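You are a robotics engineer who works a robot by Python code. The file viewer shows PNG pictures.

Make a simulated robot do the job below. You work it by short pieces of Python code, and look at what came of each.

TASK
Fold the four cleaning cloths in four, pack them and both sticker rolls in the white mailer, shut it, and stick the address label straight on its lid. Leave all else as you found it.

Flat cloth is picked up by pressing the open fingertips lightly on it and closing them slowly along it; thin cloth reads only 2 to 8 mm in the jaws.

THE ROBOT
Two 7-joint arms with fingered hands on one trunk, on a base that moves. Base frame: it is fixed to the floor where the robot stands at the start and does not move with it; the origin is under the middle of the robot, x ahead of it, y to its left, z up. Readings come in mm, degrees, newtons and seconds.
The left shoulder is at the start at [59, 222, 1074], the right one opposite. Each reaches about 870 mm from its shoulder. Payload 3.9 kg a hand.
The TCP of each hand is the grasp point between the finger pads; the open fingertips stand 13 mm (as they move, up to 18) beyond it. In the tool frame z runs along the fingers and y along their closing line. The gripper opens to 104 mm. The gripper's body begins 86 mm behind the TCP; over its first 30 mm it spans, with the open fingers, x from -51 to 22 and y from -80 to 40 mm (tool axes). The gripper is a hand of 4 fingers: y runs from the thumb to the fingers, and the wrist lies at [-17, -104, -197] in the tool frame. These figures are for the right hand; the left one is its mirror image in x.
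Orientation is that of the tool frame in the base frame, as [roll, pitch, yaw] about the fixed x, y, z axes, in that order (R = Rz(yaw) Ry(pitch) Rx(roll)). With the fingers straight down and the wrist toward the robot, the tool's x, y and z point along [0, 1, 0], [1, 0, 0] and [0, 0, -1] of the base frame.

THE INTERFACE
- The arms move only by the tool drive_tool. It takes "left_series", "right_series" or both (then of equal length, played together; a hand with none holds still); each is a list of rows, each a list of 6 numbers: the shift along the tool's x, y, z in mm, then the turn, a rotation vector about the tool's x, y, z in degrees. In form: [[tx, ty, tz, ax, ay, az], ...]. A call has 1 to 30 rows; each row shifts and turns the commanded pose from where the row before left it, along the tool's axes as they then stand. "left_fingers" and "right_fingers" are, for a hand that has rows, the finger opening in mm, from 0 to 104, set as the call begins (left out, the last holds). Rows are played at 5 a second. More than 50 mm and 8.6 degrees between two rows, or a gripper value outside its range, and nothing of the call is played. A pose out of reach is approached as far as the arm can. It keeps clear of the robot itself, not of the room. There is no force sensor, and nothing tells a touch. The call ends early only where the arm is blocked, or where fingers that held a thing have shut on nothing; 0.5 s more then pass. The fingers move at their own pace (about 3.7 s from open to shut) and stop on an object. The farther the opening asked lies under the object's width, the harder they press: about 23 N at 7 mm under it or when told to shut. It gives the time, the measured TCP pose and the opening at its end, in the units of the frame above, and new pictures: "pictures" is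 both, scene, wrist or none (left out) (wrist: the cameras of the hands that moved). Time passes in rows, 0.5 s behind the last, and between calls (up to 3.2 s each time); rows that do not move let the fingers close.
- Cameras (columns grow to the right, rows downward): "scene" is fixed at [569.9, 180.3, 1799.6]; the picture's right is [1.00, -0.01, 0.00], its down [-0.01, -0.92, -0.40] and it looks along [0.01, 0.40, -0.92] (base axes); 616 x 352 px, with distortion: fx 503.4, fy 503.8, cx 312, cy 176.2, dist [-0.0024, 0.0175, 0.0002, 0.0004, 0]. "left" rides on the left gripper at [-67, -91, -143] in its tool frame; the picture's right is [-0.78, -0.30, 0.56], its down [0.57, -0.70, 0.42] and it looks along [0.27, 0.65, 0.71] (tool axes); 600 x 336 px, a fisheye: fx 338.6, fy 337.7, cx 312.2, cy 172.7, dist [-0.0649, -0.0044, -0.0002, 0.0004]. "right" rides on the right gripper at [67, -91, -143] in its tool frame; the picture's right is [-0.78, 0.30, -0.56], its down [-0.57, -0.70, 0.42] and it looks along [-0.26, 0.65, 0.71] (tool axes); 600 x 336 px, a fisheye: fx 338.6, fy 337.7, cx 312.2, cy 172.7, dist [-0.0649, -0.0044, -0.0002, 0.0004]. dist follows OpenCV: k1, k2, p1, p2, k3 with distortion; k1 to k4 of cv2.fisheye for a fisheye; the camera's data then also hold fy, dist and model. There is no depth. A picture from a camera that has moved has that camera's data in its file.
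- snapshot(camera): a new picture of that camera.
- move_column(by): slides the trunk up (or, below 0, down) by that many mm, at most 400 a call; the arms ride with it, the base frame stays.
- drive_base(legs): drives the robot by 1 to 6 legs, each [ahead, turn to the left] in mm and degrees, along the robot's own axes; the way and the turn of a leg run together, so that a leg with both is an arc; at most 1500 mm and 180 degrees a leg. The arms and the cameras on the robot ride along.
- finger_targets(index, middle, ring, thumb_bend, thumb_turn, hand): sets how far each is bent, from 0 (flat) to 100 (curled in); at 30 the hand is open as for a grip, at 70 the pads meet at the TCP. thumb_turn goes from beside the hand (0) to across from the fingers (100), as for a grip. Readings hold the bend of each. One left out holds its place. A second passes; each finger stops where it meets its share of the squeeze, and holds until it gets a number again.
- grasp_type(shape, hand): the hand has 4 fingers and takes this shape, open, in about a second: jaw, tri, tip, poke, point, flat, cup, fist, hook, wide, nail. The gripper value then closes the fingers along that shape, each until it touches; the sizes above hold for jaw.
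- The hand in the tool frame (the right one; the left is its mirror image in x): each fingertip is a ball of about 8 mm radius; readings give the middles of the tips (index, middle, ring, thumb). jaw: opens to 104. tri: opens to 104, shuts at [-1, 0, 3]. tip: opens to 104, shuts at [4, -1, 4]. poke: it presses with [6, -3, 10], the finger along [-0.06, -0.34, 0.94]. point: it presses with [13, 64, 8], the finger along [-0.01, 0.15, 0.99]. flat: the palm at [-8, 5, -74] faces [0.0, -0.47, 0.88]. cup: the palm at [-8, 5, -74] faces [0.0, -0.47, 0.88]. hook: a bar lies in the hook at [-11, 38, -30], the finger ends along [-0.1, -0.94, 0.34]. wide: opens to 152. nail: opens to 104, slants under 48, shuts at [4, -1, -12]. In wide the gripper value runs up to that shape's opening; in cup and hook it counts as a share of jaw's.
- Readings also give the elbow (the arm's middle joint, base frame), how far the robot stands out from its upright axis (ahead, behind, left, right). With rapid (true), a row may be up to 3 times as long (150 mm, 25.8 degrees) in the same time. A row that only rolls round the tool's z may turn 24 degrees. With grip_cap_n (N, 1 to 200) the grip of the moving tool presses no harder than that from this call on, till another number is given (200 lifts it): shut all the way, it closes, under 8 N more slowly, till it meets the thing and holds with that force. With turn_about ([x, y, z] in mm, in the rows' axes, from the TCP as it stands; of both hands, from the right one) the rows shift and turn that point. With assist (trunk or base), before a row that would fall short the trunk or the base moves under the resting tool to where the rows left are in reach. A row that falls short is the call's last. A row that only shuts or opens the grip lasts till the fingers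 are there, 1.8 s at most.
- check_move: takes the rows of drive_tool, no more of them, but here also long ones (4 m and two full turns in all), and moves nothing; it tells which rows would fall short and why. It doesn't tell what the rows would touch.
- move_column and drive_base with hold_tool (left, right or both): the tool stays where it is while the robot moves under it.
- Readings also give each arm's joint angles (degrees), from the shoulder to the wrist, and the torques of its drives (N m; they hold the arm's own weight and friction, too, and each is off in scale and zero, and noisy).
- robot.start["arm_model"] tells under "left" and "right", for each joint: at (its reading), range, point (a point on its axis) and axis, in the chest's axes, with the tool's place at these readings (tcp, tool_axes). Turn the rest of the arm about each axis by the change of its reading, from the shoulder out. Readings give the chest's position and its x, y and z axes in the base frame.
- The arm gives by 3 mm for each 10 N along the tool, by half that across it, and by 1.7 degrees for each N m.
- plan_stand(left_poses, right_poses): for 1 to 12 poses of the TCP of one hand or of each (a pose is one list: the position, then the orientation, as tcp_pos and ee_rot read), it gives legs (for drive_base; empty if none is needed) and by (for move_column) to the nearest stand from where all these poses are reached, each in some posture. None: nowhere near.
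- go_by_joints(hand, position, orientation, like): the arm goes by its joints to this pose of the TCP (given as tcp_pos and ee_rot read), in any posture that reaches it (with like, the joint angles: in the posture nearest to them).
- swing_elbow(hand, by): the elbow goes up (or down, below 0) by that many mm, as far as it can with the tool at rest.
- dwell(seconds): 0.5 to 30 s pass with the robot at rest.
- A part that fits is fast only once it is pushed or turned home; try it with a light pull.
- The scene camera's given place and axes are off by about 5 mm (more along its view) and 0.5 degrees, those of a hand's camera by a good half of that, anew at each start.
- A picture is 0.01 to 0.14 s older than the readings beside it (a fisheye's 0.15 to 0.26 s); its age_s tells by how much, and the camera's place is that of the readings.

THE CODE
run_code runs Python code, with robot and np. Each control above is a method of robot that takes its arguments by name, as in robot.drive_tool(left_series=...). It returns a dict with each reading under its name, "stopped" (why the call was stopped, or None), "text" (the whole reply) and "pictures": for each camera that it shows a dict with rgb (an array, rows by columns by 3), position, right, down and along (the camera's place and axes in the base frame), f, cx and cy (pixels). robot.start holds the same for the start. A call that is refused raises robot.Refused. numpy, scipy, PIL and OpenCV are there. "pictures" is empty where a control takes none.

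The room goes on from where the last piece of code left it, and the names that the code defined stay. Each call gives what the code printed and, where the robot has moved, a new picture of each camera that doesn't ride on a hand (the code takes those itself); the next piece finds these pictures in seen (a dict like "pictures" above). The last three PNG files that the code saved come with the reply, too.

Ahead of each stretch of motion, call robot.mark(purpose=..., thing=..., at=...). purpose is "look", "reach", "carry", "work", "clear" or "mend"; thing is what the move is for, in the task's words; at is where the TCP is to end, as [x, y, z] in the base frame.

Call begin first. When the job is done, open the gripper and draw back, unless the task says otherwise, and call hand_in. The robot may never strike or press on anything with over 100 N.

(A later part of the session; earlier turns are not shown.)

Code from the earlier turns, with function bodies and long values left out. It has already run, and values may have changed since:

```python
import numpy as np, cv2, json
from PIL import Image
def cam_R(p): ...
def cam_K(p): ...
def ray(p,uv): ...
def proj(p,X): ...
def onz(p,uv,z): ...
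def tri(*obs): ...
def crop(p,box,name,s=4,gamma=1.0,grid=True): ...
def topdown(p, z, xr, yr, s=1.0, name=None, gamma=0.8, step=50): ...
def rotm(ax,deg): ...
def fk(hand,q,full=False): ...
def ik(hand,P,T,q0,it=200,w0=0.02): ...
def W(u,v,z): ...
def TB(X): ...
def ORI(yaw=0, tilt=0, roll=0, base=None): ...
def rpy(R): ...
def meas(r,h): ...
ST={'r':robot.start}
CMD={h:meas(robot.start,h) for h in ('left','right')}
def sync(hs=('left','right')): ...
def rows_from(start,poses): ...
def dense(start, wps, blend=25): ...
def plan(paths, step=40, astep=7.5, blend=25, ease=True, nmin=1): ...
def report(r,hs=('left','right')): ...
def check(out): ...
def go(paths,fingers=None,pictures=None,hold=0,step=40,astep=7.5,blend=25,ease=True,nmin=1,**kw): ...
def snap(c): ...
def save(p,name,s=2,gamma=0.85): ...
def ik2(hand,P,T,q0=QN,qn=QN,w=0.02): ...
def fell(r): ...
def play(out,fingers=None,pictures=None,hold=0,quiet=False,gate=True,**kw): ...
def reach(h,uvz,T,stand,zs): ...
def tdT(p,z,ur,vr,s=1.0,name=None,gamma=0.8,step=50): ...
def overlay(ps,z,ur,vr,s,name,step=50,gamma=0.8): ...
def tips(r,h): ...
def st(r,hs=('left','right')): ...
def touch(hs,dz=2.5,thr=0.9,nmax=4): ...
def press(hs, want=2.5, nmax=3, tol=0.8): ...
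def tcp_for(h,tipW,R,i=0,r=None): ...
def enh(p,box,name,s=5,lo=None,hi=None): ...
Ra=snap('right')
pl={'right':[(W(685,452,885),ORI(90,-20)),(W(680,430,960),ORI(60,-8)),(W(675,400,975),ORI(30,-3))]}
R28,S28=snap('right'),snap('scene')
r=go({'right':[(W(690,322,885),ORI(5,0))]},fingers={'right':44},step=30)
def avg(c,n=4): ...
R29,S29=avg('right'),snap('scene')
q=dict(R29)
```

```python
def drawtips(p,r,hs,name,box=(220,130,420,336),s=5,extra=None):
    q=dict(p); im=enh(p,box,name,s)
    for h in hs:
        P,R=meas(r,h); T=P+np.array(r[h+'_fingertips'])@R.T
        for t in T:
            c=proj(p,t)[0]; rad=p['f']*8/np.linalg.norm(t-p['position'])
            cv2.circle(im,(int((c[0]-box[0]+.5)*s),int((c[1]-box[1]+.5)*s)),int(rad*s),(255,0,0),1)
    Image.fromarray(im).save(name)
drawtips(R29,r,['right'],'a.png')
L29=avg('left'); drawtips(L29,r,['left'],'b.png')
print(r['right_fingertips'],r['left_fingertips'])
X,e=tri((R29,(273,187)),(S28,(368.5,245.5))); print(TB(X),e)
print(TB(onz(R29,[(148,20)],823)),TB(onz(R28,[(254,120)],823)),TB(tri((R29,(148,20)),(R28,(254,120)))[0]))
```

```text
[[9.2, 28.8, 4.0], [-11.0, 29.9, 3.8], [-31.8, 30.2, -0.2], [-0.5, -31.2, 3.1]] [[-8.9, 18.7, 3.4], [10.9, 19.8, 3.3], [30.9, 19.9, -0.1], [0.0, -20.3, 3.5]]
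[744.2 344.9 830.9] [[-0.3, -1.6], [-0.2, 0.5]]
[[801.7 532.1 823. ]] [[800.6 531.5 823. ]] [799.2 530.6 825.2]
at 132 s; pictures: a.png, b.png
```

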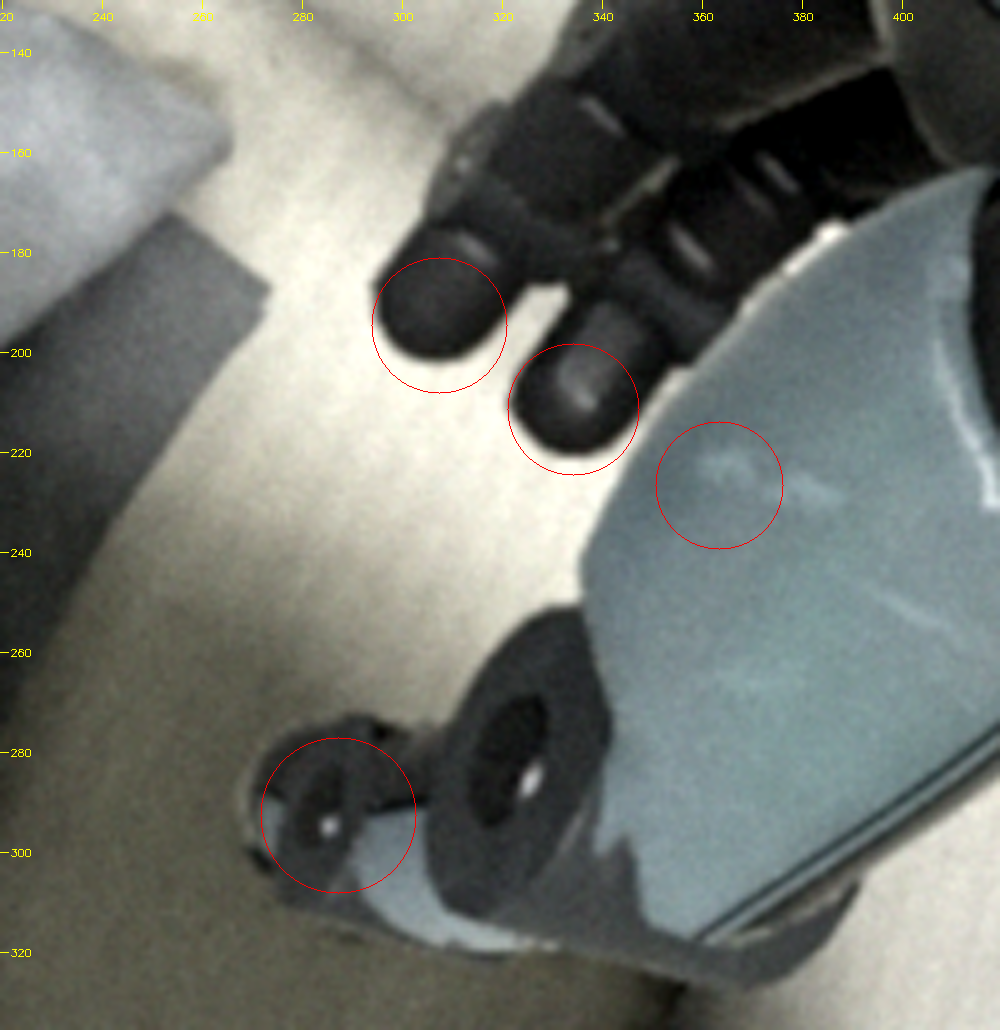

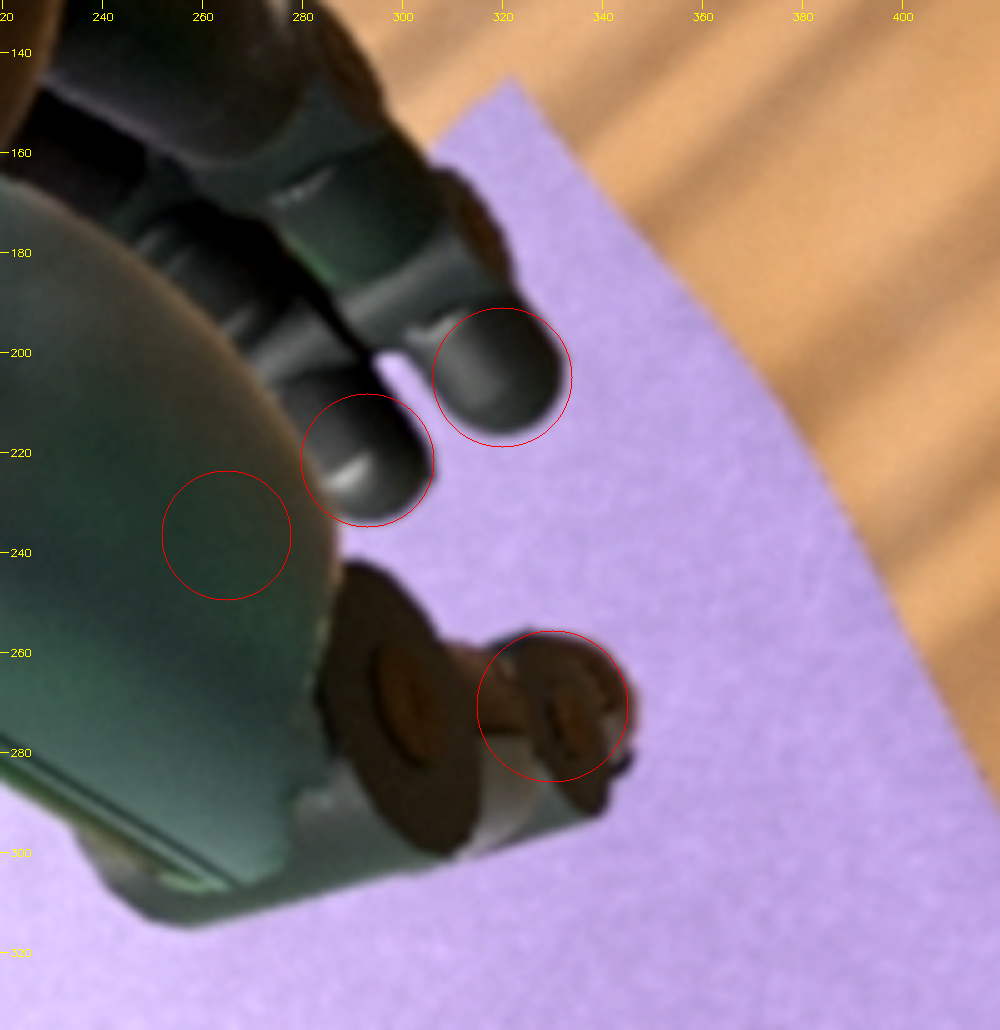

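```python
DCY={'right':-3.5,'left':-1.0,'scene':0}
def fixcam(p,c):
    q=dict(p); q['cy']=p['cy']+DCY[c]; return q
def snap(c): return fixcam(robot.snapshot(camera=c)['pictures'][c],c)
R29=fixcam(R29,'right')
E=TB(onz(R29,[(273,187),(256,215),(240,237),(225,262)],826)); print(E)
Rr=ORI(-9,0.5)
Pi=tcp_for('right',W(E[0,0]-9,E[0,1]+6.5,832),Rr,0); print(TB(Pi), TB(Pi+Rr@np.array(r['right_fingertips'][3])))
robot.mark(purpose="mend",thing="grey cleaning cloth",at=Pi.tolist())
r=go({'right':[(Pi+W(0,-3,22),Rr),(Pi+[0,0,2],Rr)]},step=[25,10])
R30=avg('right'); drawtips(R30,r,['right'],'a.png',box=(180,130,400,336)); st(r,['right']); print(tips(r,'right'))
```

```text
[[744.2 341.6 826. ]
 [715.3 341.2 826. ]
 [693.5 342.5 826. ]
 [671.8 342.2 826. ]]
[705.3 343.6 835.7] [674.4 348.  832.4]
right uvz [703.7 343.5 839.4] err [-1.6 -0.1  1.7] aerr [-0.2  0.   0.1] gap 43.6 q [  1.  85. -43.  82.  78. -10.  14.]
t 133.4
right err [-1.6 -0.1  1.7] tipz [835.3 835.9 840.  836. ] gap 43.6 tq [5.55, 16.08, 7.36, -0.72, -0.6, 0.7, -0.05] bend [53.0, 53.0, 53.0, 54.0, 100.0]
[[734.7 348.  835.3]
 [731.6 327.9 835.9]
 [728.6 307.4 840. ]
 [672.8 347.8 836. ]]
at 133 s; pictures: scene, a.png
```

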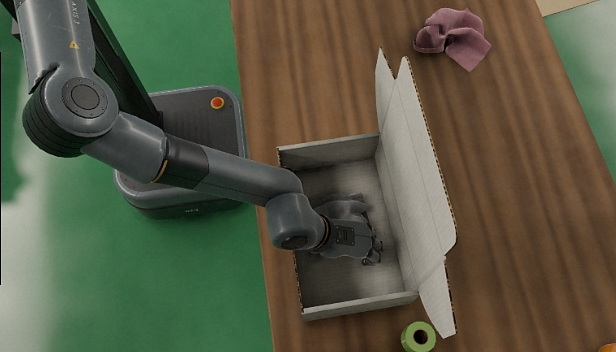

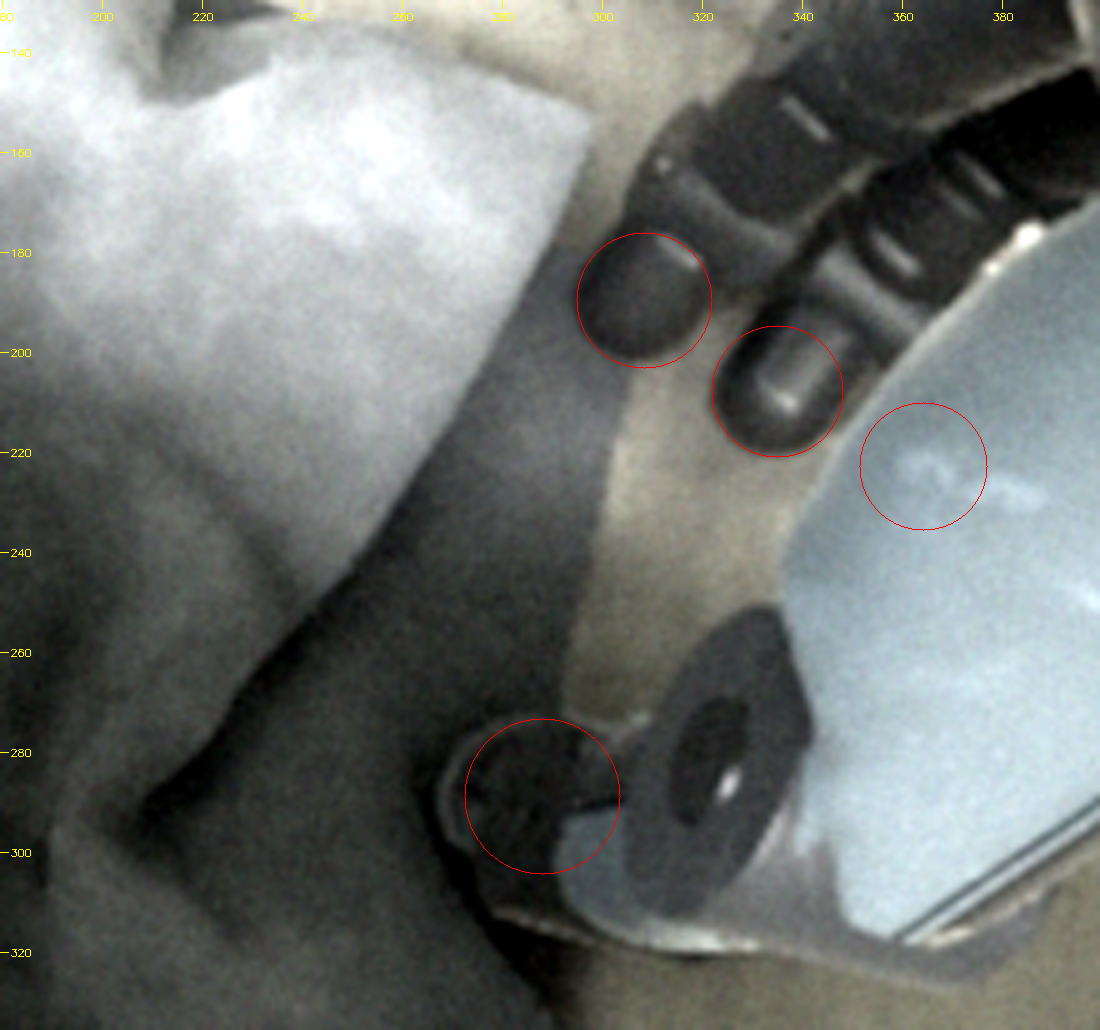

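```python
r=go({'right':[(CMD['right'][0]-[0,0,3],Rr)]},quiet=True,gate=False); st(r,['right'])
r=play({'right':[]},fingers={'right':0},hold=8); st(r,['right']); print(r['right_fingertips'])
Ra=avg('right'); enh(Ra,(100,100,400,336),'a.png',4)
r=go({'right':[(W(703,348,870),Rr),(W(700,365,940),Rr)]},step=[14,25])
R31=avg('right'); enh(R31,(0,0,600,336),'b.png',2)
```

```text
right err [-1.3 -0.1  4.3] tipz [834.5 835.5 839.6 835.6] gap 43.9 tq [5.1, 14.23, 6.0, -0.65, -0.36, 0.37, -0.08] bend [53.0, 53.0, 53.0, 53.0, 100.0]
right uvz [704.5 343.4 838.9] err [-0.8 -0.1  4.2] aerr [-0.2 -0.1  0.1] gap 0.0 q [  2.  85. -43.  82.  78. -10.  14.]
t 137.7
right err [-0.8 -0.1  4.2] tipz [834.7 836.6 838.5 835.8] gap 0.0 tq [4.45, 14.41, 5.99, -0.42, -0.46, 0.3, -0.07] bend [70.0, 72.0, 72.0, 70.0, 100.0]
[[6.3, 1.7, 4.2], [-10.7, -0.9, 2.3], [-29.3, 0.9, 0.5], [-2.2, -9.4, 3.0]]
right uvz [698.6 364.6 941.3] err [-1.4 -0.4  1.3] aerr [-0.2  0.   0.2] gap 0.0 q [-12. 106. -34. 100.  71.  -7.  36.]
t 139.5
at 140 s; pictures: scene, a.png, b.png
```

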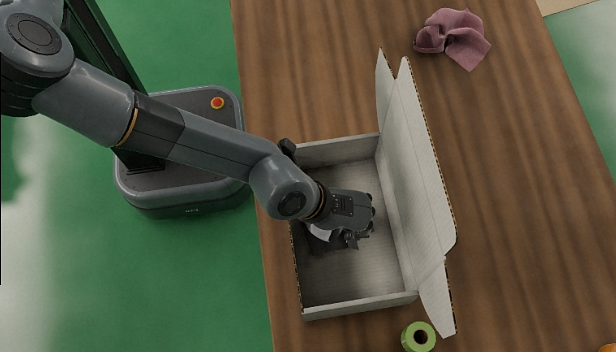

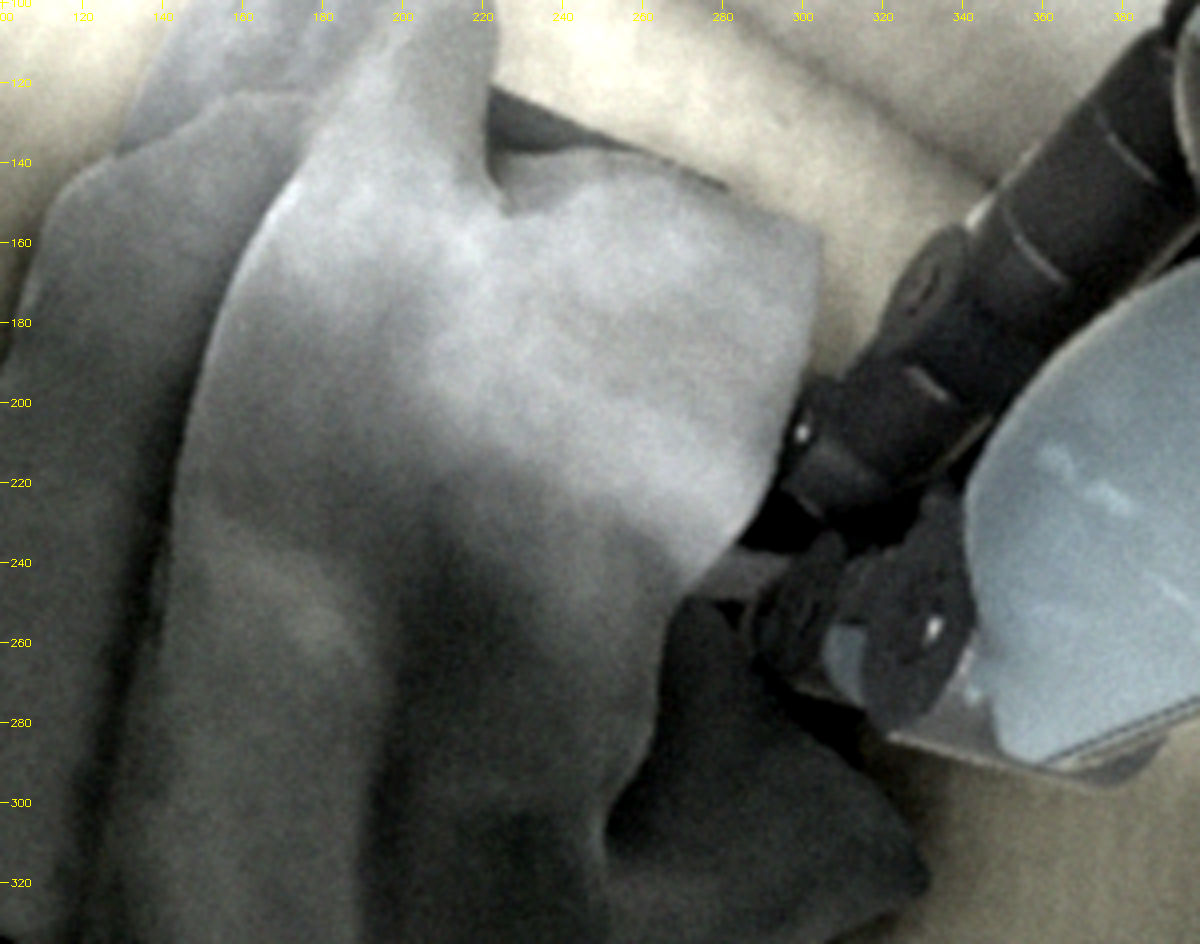

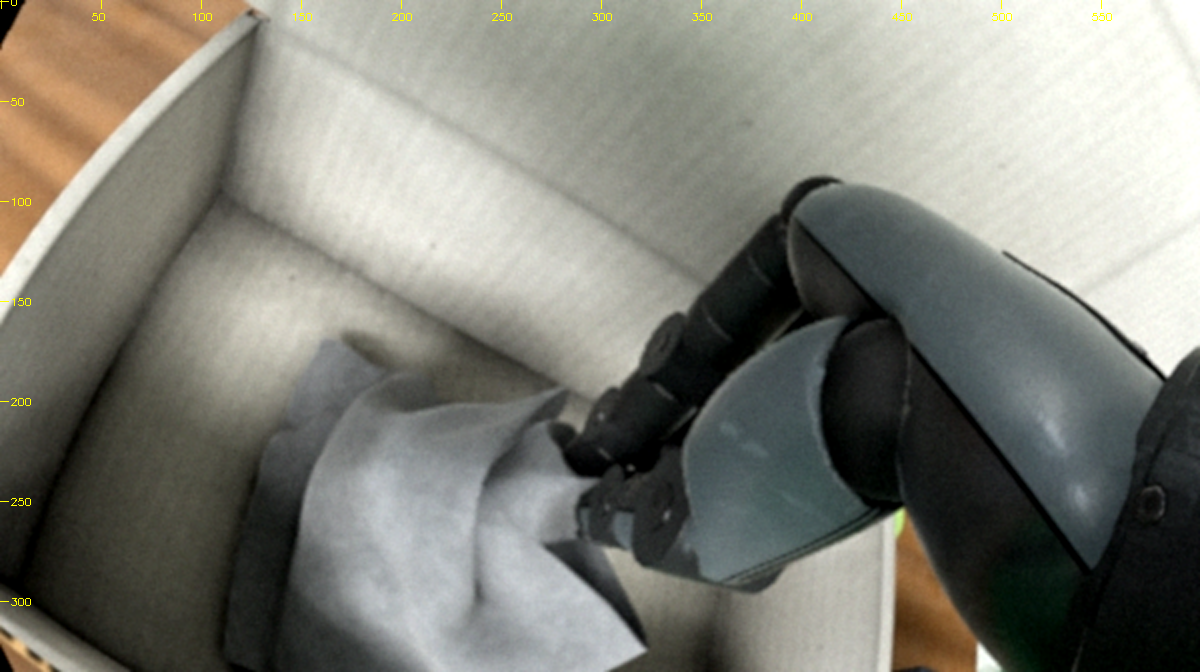

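```python
robot.mark(purpose="mend",thing="grey cleaning cloth",at=W(720,720,1220).tolist())
pl={'right':[(W(700,410,1150),ORI(0,12)),(W(705,520,1275),ORI(5,25)),(W(720,720,1225),ORI(10,25))],
    'left':[(W(650,1020,975),ORI(-10,0,-20)),(W(670,1000,990),ORI(-10,0,-50)),(W(680,960,1000),ORI(-10,0,-75))]}
out=plan(pl,step=40,blend=70); print(check(out))
```

```text
right hand would fall short: row 16 (row 16: joint 2, 4 at its end (1 is at the shoulder); short by 10.0 mm and 0.0 degrees; another posture of the arm reaches the last pose; with assist the robot looks for a place from which the rows are in reach)
left fingertips at the last pose, as now bent (base frame): [[549.0, 1044.0, 1008.0], [550.0, 1049.0, 989.0], [550.0, 1058.0, 971.0], [509.0, 1048.0, 1000.0]]
right fingertips at the last pose, as now bent (base frame): [[605.0, 827.0, 1222.0], [607.0, 809.0, 1222.0], [614.0, 792.0, 1226.0], [598.0, 815.0, 1219.0]]
at 140 s; pictures: scene
```

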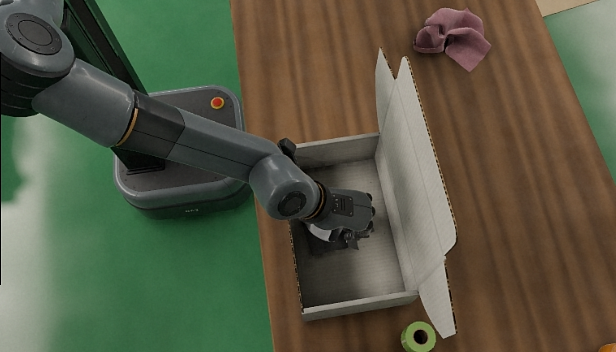

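```python
print(TB(r['right_elbow']),TB(r['left_elbow']))
robot.mark(purpose="mend",thing="grey cleaning cloth",at=W(720,720,1220).tolist())
r=robot.move_column(by=130); ST['r']=r; sync(); report(r); print(TB(r['chest position']))
pl={'right':[(W(705,420,1200),ORI(0,10)),(W(720,540,1275),ORI(5,20)),(W(740,720,1225),ORI(10,20))],
    'left':[(W(650,1020,1070),ORI(-10,0,-20)),(W(680,1000,1030),ORI(-10,0,-50)),(W(700,960,1000),ORI(-10,0,-75))]}
out=plan(pl,step=40,blend=70); print(check(out))
```

```text
[ 334.9  461.5 1360. ] [ 507.1 1409.6 1209. ]
left uvz [ 629.9 1030.4 1089.2] err [0. 0. 0.] aerr [0. 0. 0.] gap 25.6 q [ 46.  62. -91. 144.   5. -80.  95.]
right uvz [ 697.8  365.  1070.5] err [0. 0. 0.] aerr [0. 0. 0.] gap 0.0 q [-12. 106. -34. 100.  71.  -6.  36.]
t 142.1
[ 255.9  969.1 1428.3]
every row is in reach
left fingertips at the last pose, as now bent (base frame): [[569.0, 1046.0, 1009.0], [570.0, 1051.0, 990.0], [571.0, 1060.0, 971.0], [529.0, 1051.0, 1000.0]]
right fingertips at the last pose, as now bent (base frame): [[627.0, 829.0, 1222.0], [630.0, 811.0, 1222.0], [637.0, 794.0, 1226.0], [620.0, 817.0, 1219.0]]
at 142 s; pictures: scene
```

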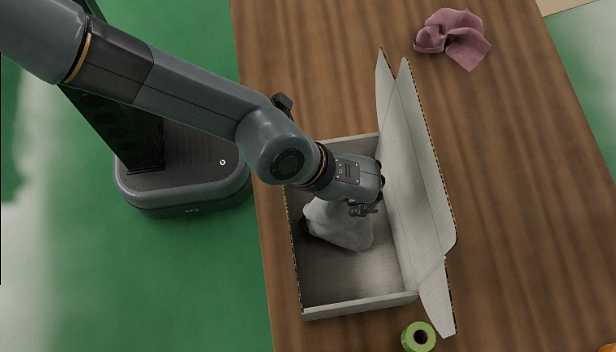

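```python
r=play(out,fingers={'left':50})
L32,R32,S32=avg('left',2),snap('right'),snap('scene')
save(L32,'a.png'); save(R32,'b.png'); crop(S32,(220,0,460,160),'c.png',4)
```

```text
right uvz [ 741.4  720.5 1225.1] err [1.4 0.5 0.1] aerr [ 0.2  0.  -0.1] gap 0.0 q [-17.  85.  -7. 144.  17. -43.  67.]
left uvz [ 700.8  960.4 1000.8] err [0.8 0.4 0.8] aerr [-0.2 -0.2  0.1] gap 49.9 q [  8.  40. -58.  88.  -4.  22. 112.]
t 149.8
at 150 s; pictures: scene, a.png, b.png, c.png
```

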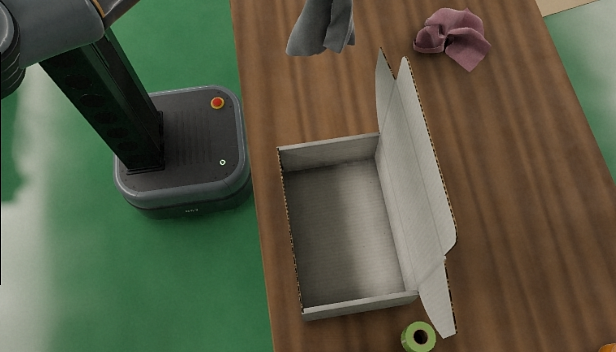

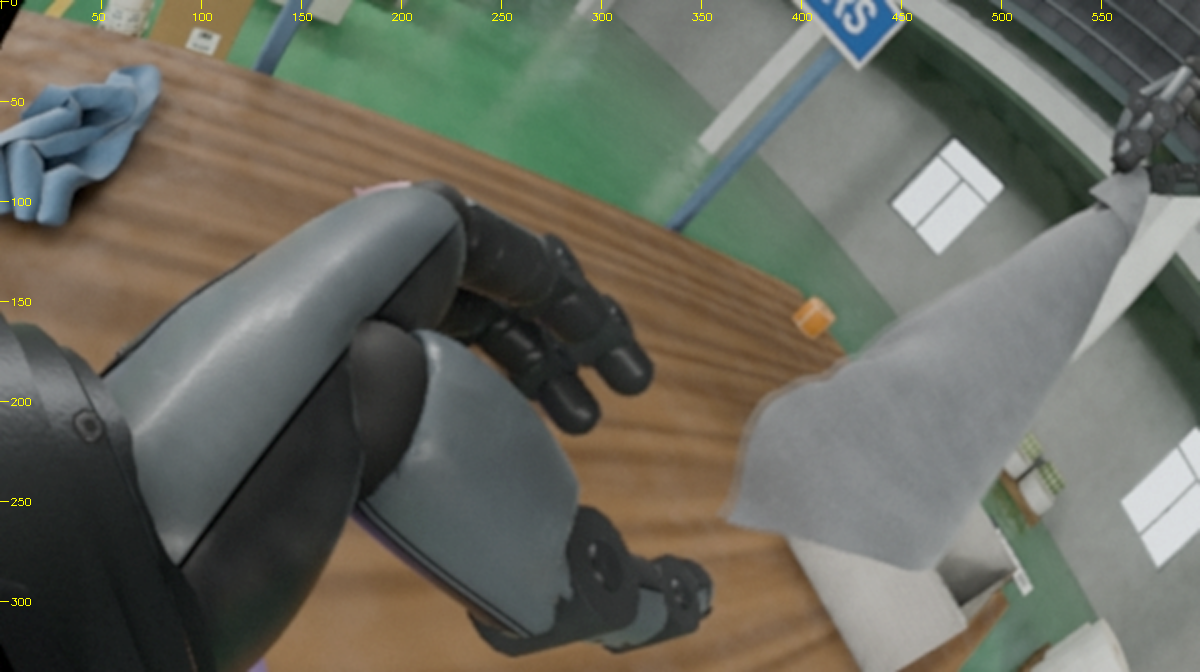

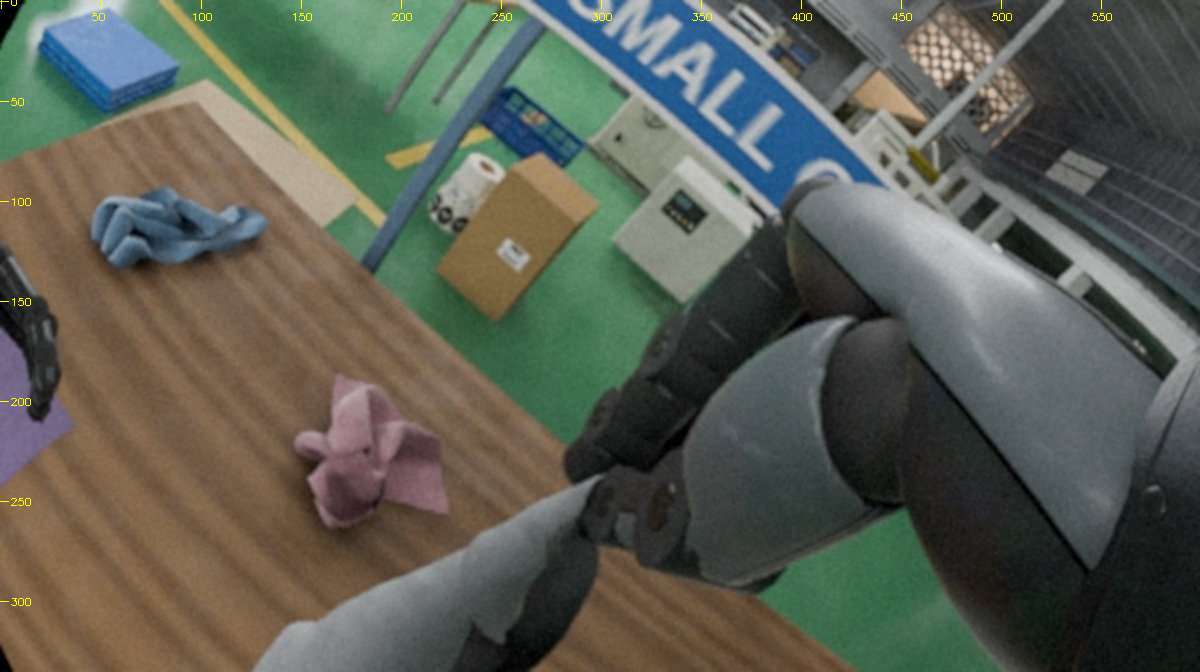

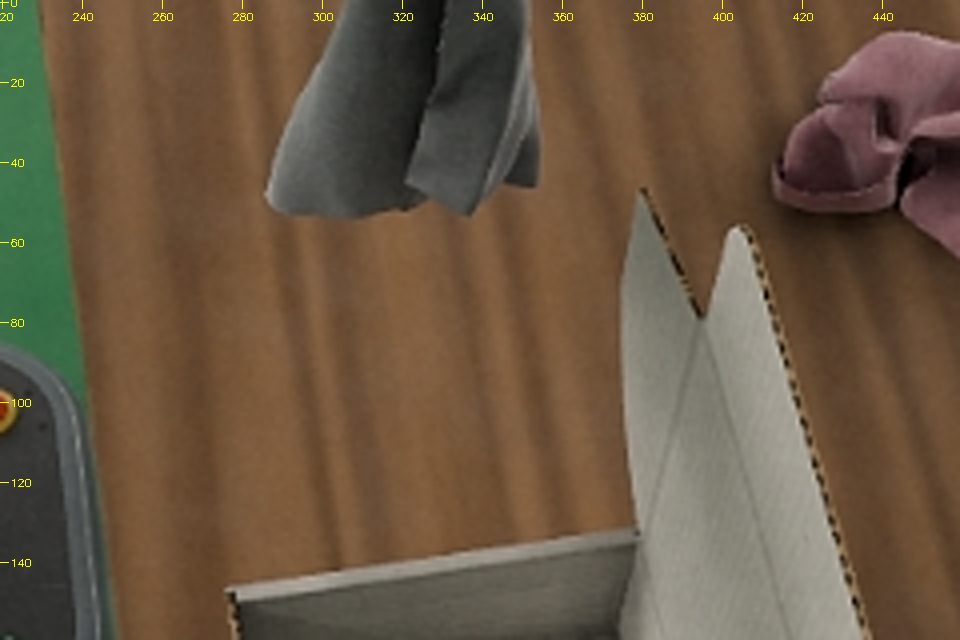

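```python
S32=snap('scene'); L32=snap('left')
Pr=meas(ST['r'],'right')[0]
for uv in [(321,45),(337,53),(353,46),(286,48)]:
    for z in (960,990,1020):
        X=onz(S32,[uv],z)[0]; print(uv,TB(X),round(np.linalg.norm(X-Pr)),proj(L32,X))
for yaw,tilt,u,v in [(-60,10,760,710),(-80,0,760,700),(-80,10,790,700)]:
    print(yaw,check(plan({'right':[(W(u,v,1215),ORI(yaw,tilt))]})).split('\n')[0])
    print(reach('right',(u,v,1215),ORI(yaw,tilt),(255,968),1428))
```

```text
(321, 45) [715.1 743.  960. ] 267 [[414.5 243.9]]
(321, 45) [710.6 719.8 990. ] 237 [[442.9 230.7]]
(321, 45) [ 706.2  696.6 1020. ] 209 [[469.2 217.8]]
(337, 53) [743.9 717.9 960. ] 265 [[410.9 224.2]]
(337, 53) [738.4 695.6 990. ] 236 [[437.5 213. ]]
(337, 53) [ 732.9  673.4 1020. ] 211 [[462.3 202. ]]
(353, 46) [779.5 729.9 960. ] 268 [[391.6 201.4]]
(353, 46) [772.7 707.2 990. ] 238 [[419.3 191.5]]
(353, 46) [ 765.9  684.5 1020. ] 210 [[445.3 181.8]]
(286, 48) [643.1 747.1 960. ] 284 [[445.2 295.9]]
(286, 48) [641.2 723.8 990. ] 256 [[473.  278.8]]
(286, 48) [ 639.3  700.4 1020. ] 230 [[498.1 262. ]]
-60 every row is in reach
(array([  15.,   -6.,  -13.,  115.,  -51., -108.,   51.]), 0, 0)
-80 right hand would fall short: row 14 (row 14: joint 1, 2 at its end (1 is at the shoulder); short by 3.0 mm and 4.0 degrees; another posture of the arm reaches the last pose; with assist the robot looks for a place from which the rows are in reach)
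(array([  68.,   73.,  -72.,  127.,   66., -112.,  146.]), 0, 0)
-80 right hand would fall short: row 11, 12, 13 (row 11: joint 1, 2 at its end (1 is at the shoulder); short by 5.0 mm and 7.0 degrees; another posture of the arm reaches the last pose; with assist the robot looks for a place from which the rows are in reach)
(array([  27.,  -11.,   -3.,   98.,  -61., -113.,   64.]), 0, 0)
at 154 s; pictures: scene
```

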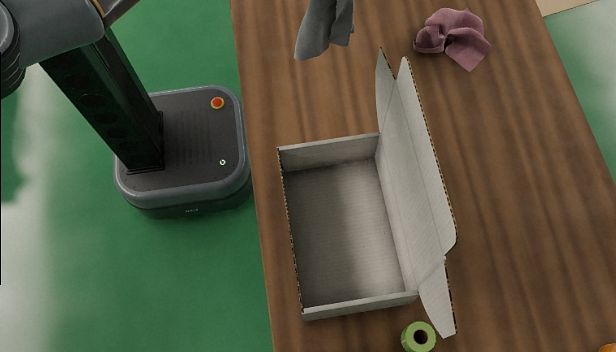

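```python
print(TB(tri((L32,(361,258)),(S32,(322,50)))[0]))
out=plan({'right':[(W(760,725,1200),ORI(-55,10)),(W(760,725,1150),ORI(-55,10))]},step=[30,15],astep=6)
r=play(out)
L33,R33,S33=snap('left'),snap('right'),snap('scene')
save(L33,'a.png'); save(R33,'b.png'); crop(S33,(220,0,460,160),'c.png',4)
```

```text
[728.5 772.9 906.3]
right hand would fall short: row 12, 13, 14, 15, 16 (row 12: joint 1, 2 at its end (1 is at the shoulder); short by 4.0 mm and 4.0 degrees; another posture of the arm reaches the last pose; with assist the robot looks for a place from which the rows are in reach)
right fingertips at the last pose, as now bent (base frame): [[653.0, 832.0, 1147.0], [637.0, 822.0, 1147.0], [625.0, 809.0, 1151.0], [638.0, 833.0, 1146.0]]
Traceback (most recent call last):
  File "code59", line 4, in <module>
    r=play(out)
  File "code8", line 18, in play
    print(tx); raise RuntimeError('not played: falls short')
               ^^^^^^^^^^^^^^^^^^^^^^^^^^^^^^^^^^^^^^^^^^^^^
RuntimeError: not played: falls short
at 154 s; pictures: scene
```

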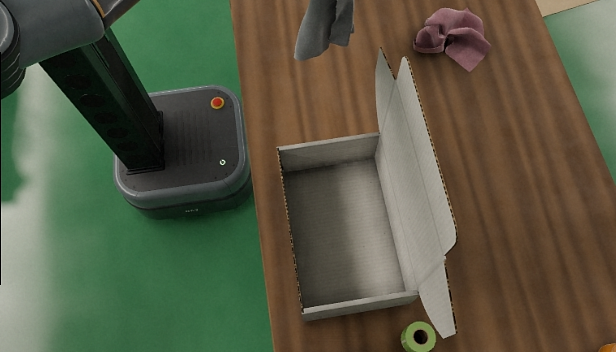

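```python
def ok(paths,**k):
    tx=check(plan(paths,**k)); return 'ok' if tx.startswith('every') else tx.split('\n')[0][:130]
for (u,v,z,yaw,tilt) in [(760,725,1150,-55,0),(760,725,1150,-45,10),(780,740,1150,-55,0),(720,700,1150,-55,0),(760,740,1150,-55,-10),(800,760,1150,-55,0),(800,760,1150,-70,-10),(720,690,1150,-70,-10)]:
    print((u,v,z,yaw,tilt),ok({'right':[(W(u,v,z+40),ORI(yaw,tilt)),(W(u,v,z),ORI(yaw,tilt))]},step=[30,15],astep=6))
```

```text
(760, 725, 1150, -55, 0) right hand would fall short: row 13, 14, 15 (row 13: joint 1, 2 at its end (1 is at the shoulder); short by 9.0 mm and 0.0 degrees
(760, 725, 1150, -45, 10) right hand would fall short: row 11, 12, 13 (row 11: joint 1, 2 at its end (1 is at the shoulder); short by 12.0 mm and 0.0 degree
(780, 740, 1150, -55, 0) right hand would fall short: row 12, 13, 14, 15 (row 12: joint 1, 2 at its end (1 is at the shoulder); short by 6.0 mm and 4.0 deg
(720, 700, 1150, -55, 0) ok
(760, 740, 1150, -55, -10) right hand would fall short: row 15, 16 (row 15: joint 1, 2 at its end (1 is at the shoulder); short by 15.0 mm and 0.0 degrees; a
(800, 760, 1150, -55, 0) ok
(800, 760, 1150, -70, -10) ok
(720, 690, 1150, -70, -10) ok
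at 154 s; pictures: scene
```

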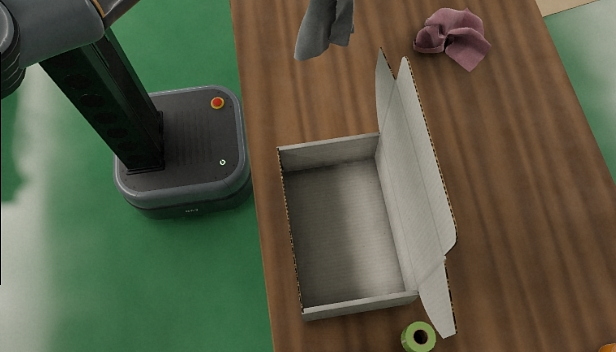

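```python
out=plan({'right':[(W(800,760,1190),ORI(-68,-10)),(W(800,760,1132),ORI(-68,-10))]},step=[30,15],astep=6)
r=play(out); print(TB(r['right_elbow']))
L33,R33,S33=snap('left'),snap('right'),snap('scene')
save(L33,'a.png'); save(R33,'b.png'); crop(S33,(220,0,460,160),'c.png',4)
```

```text
right uvz [ 801.   759.7 1132. ] err [ 1.  -0.3  0. ] aerr [-0.  -0.  -0.1] gap 0.0 q [  50.   56.  -61.  114.   50. -105.  130.]
t 158.2
[ 531.9  549.3 1347.9]
at 158 s; pictures: scene, a.png, b.png, c.png
```

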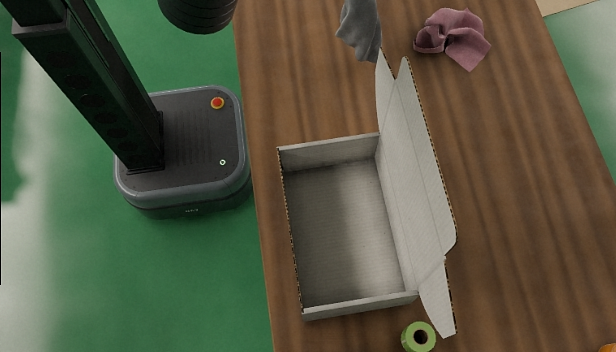

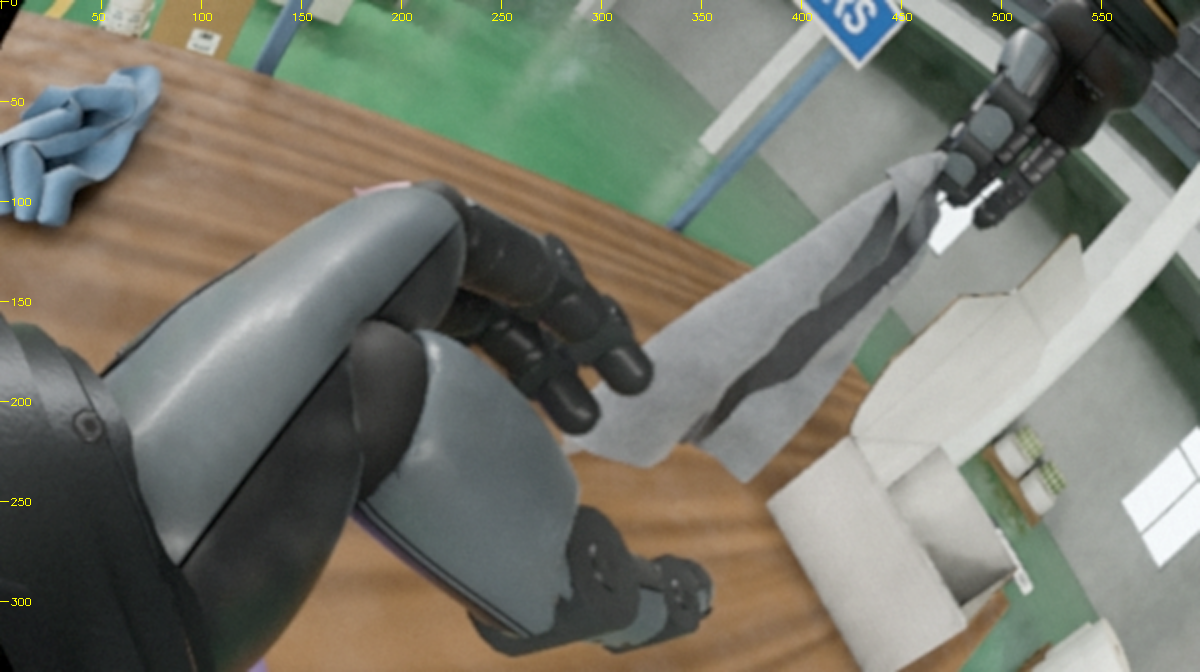

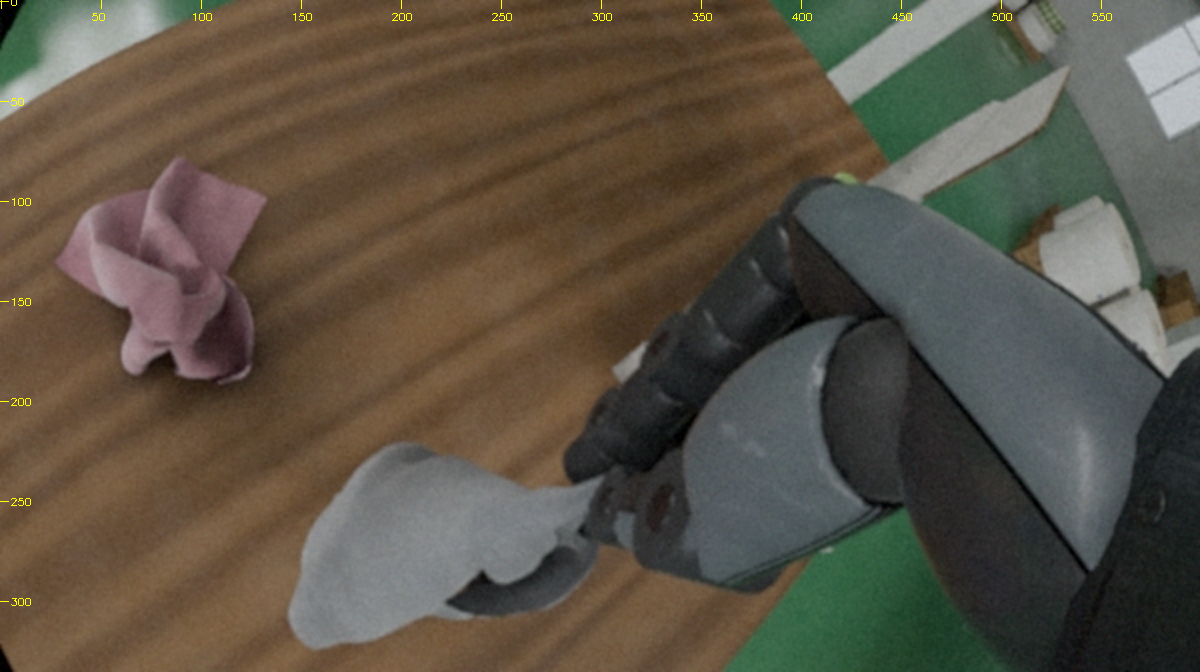

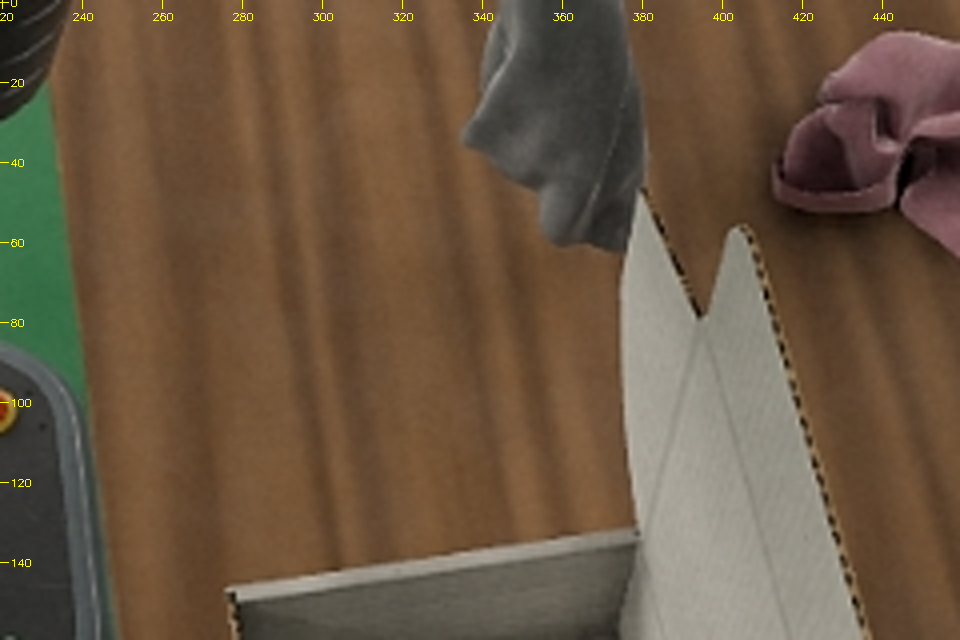

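```python
L34,R34,S34=avg('left',3),avg('right',3),avg('scene',2)
enh(L34,(270,70,490,260),'a.png',5); enh(R34,(130,200,320,336),'b.png',6); enh(S34,(320,0,400,75),'c.png',10)
```

```text
at 159 s; pictures: a.png, b.png, c.png
```

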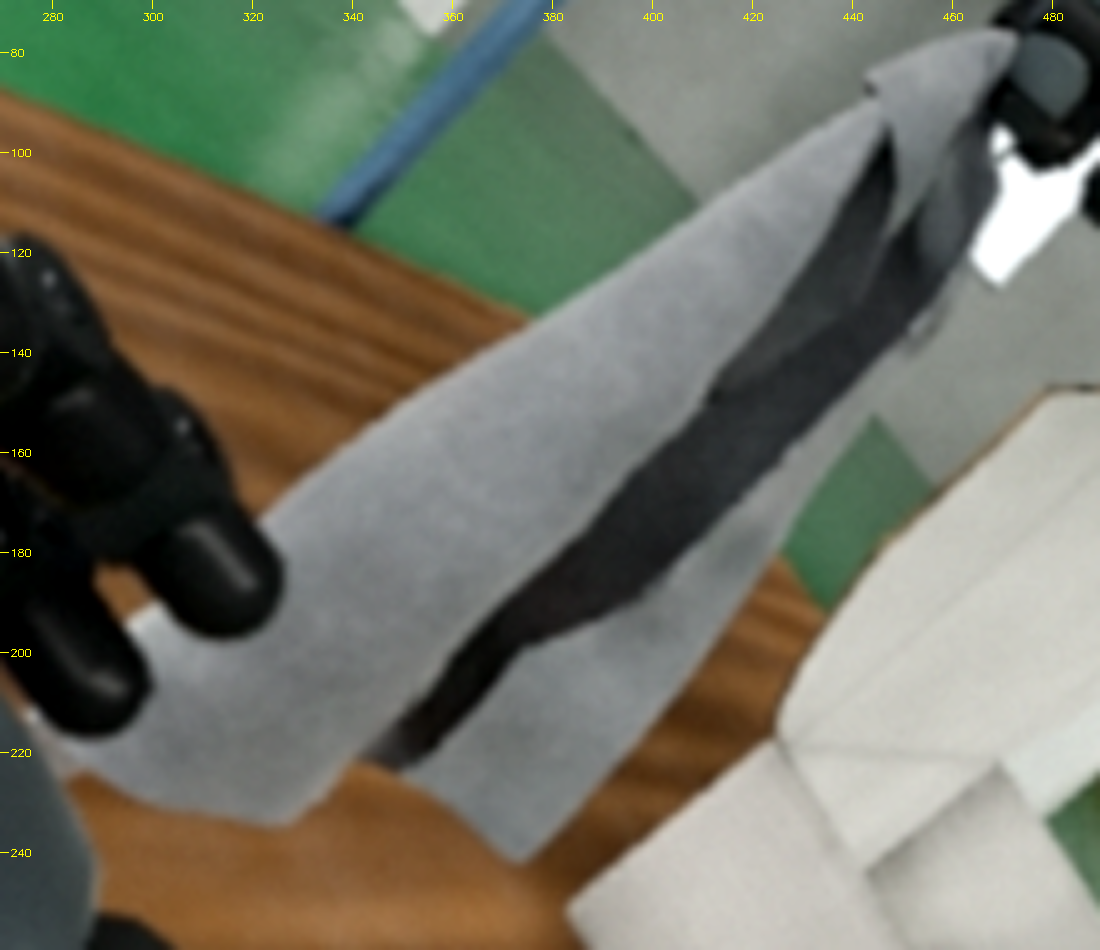

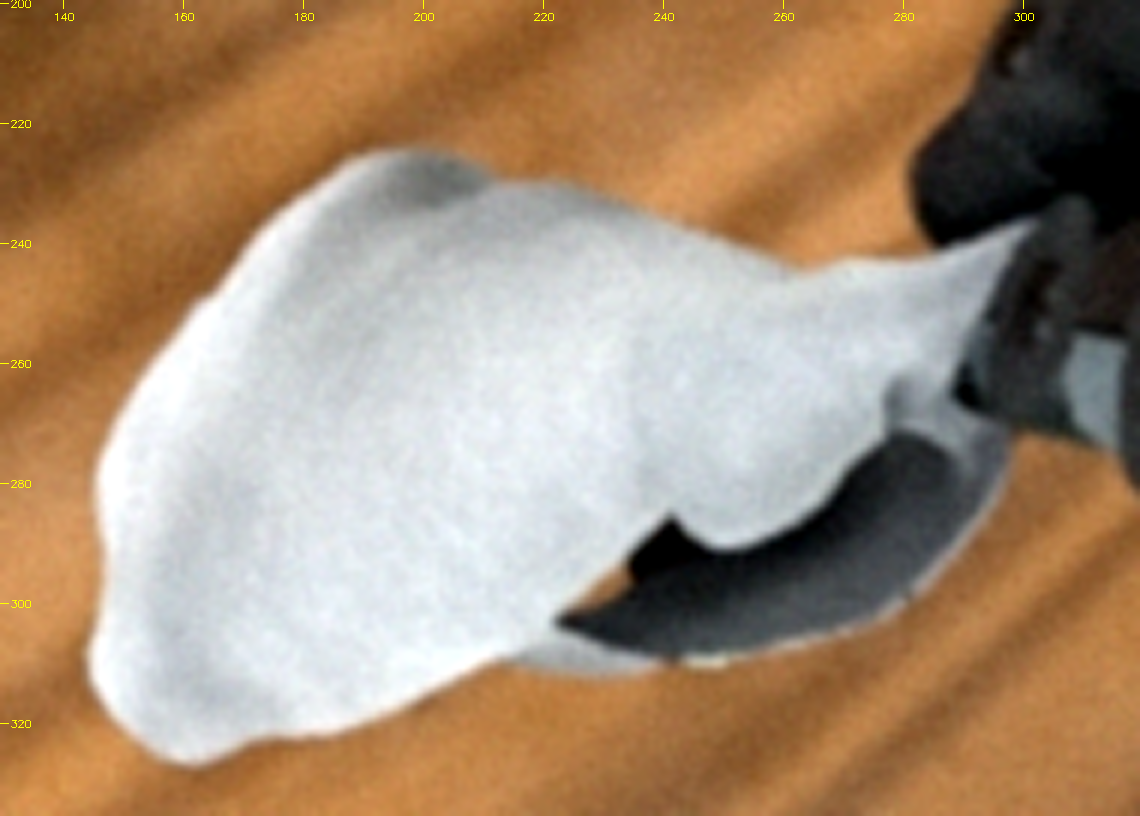

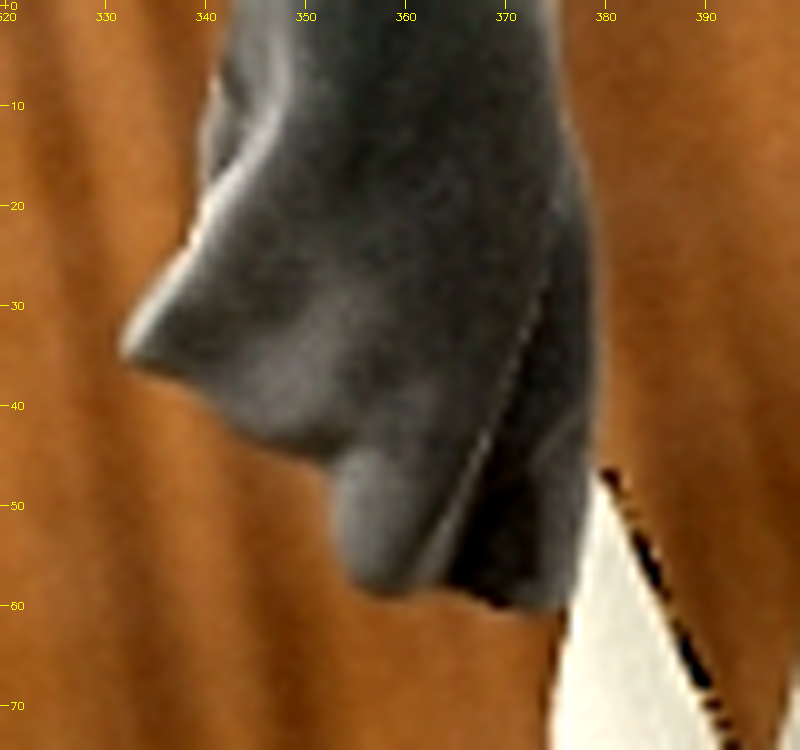

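```python
Pr=meas(ST['r'],'right')[0]
def T_(*o):
    X,e=tri(*o); print(TB(X),e,'dist to right',round(np.linalg.norm(X-meas(ST['r'],'right')[0])),'to left',round(np.linalg.norm(X-meas(ST['r'],'left')[0]))); return X
T_((L34,(374,242)),(S34,(331.5,35)))
T_((L34,(374,242)),(R34,(248,310)))
T_((L34,(351,223)),(R34,(213,309)))
T_((L34,(374,199)),(R34,(240,309)))
T_((L34,(326,234)),(R34,(162,327)))
T_((L34,(326,234)),(R34,(185,321)))
def epi(p,uv,q,d0,d1,name,box,s=6):
    d=ray(p,uv)[0]; im=enh(q,box,name,s)
    for t in np.arange(d0,d1,10):
        c=proj(q,p['position']+d*t)[0]; X=int((c[0]-box[0]+.5)*s); Y=int((c[1]-box[1]+.5)*s)
        cv2.circle(im,(X,Y),2,(255,0,0),-1)
        if t%20==0: cv2.putText(im,str(int(t)),(X+3,Y-3),0,0.35,(255,0,0),1)
    Image.fromarray(im).save(name)
epi(L34,(351,223),R34,300,460,'a.png',(130,200,320,336)); epi(L34,(326,234),R34,300,460,'b.png',(130,200,320,336))
```

```text
[740.7 781.  937.4] [[-1.3, -3.6], [-1.8, 0.9]] dist to right 205 to left 194
[737.8 772.2 932.8] [[1.3, 0.7], [-1.5, -0.6]] dist to right 209 to left 203
[763.  801.8 935.6] [[-0.0, -0.0], [-0.0, -0.0]] dist to right 204 to left 182
[761.8 790.2 972.9] [[7.2, 3.7], [-8.7, -2.8]] dist to right 167 to left 183
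[766.5 852.3 927.7] [[-12.7, -10.2], [13.7, 5.8]] dist to right 227 to left 146
[764.2 832.  918.5] [[-3.9, -2.7], [4.1, 1.5]] dist to right 228 to left 165
at 159 s; pictures: a.png, b.png
```

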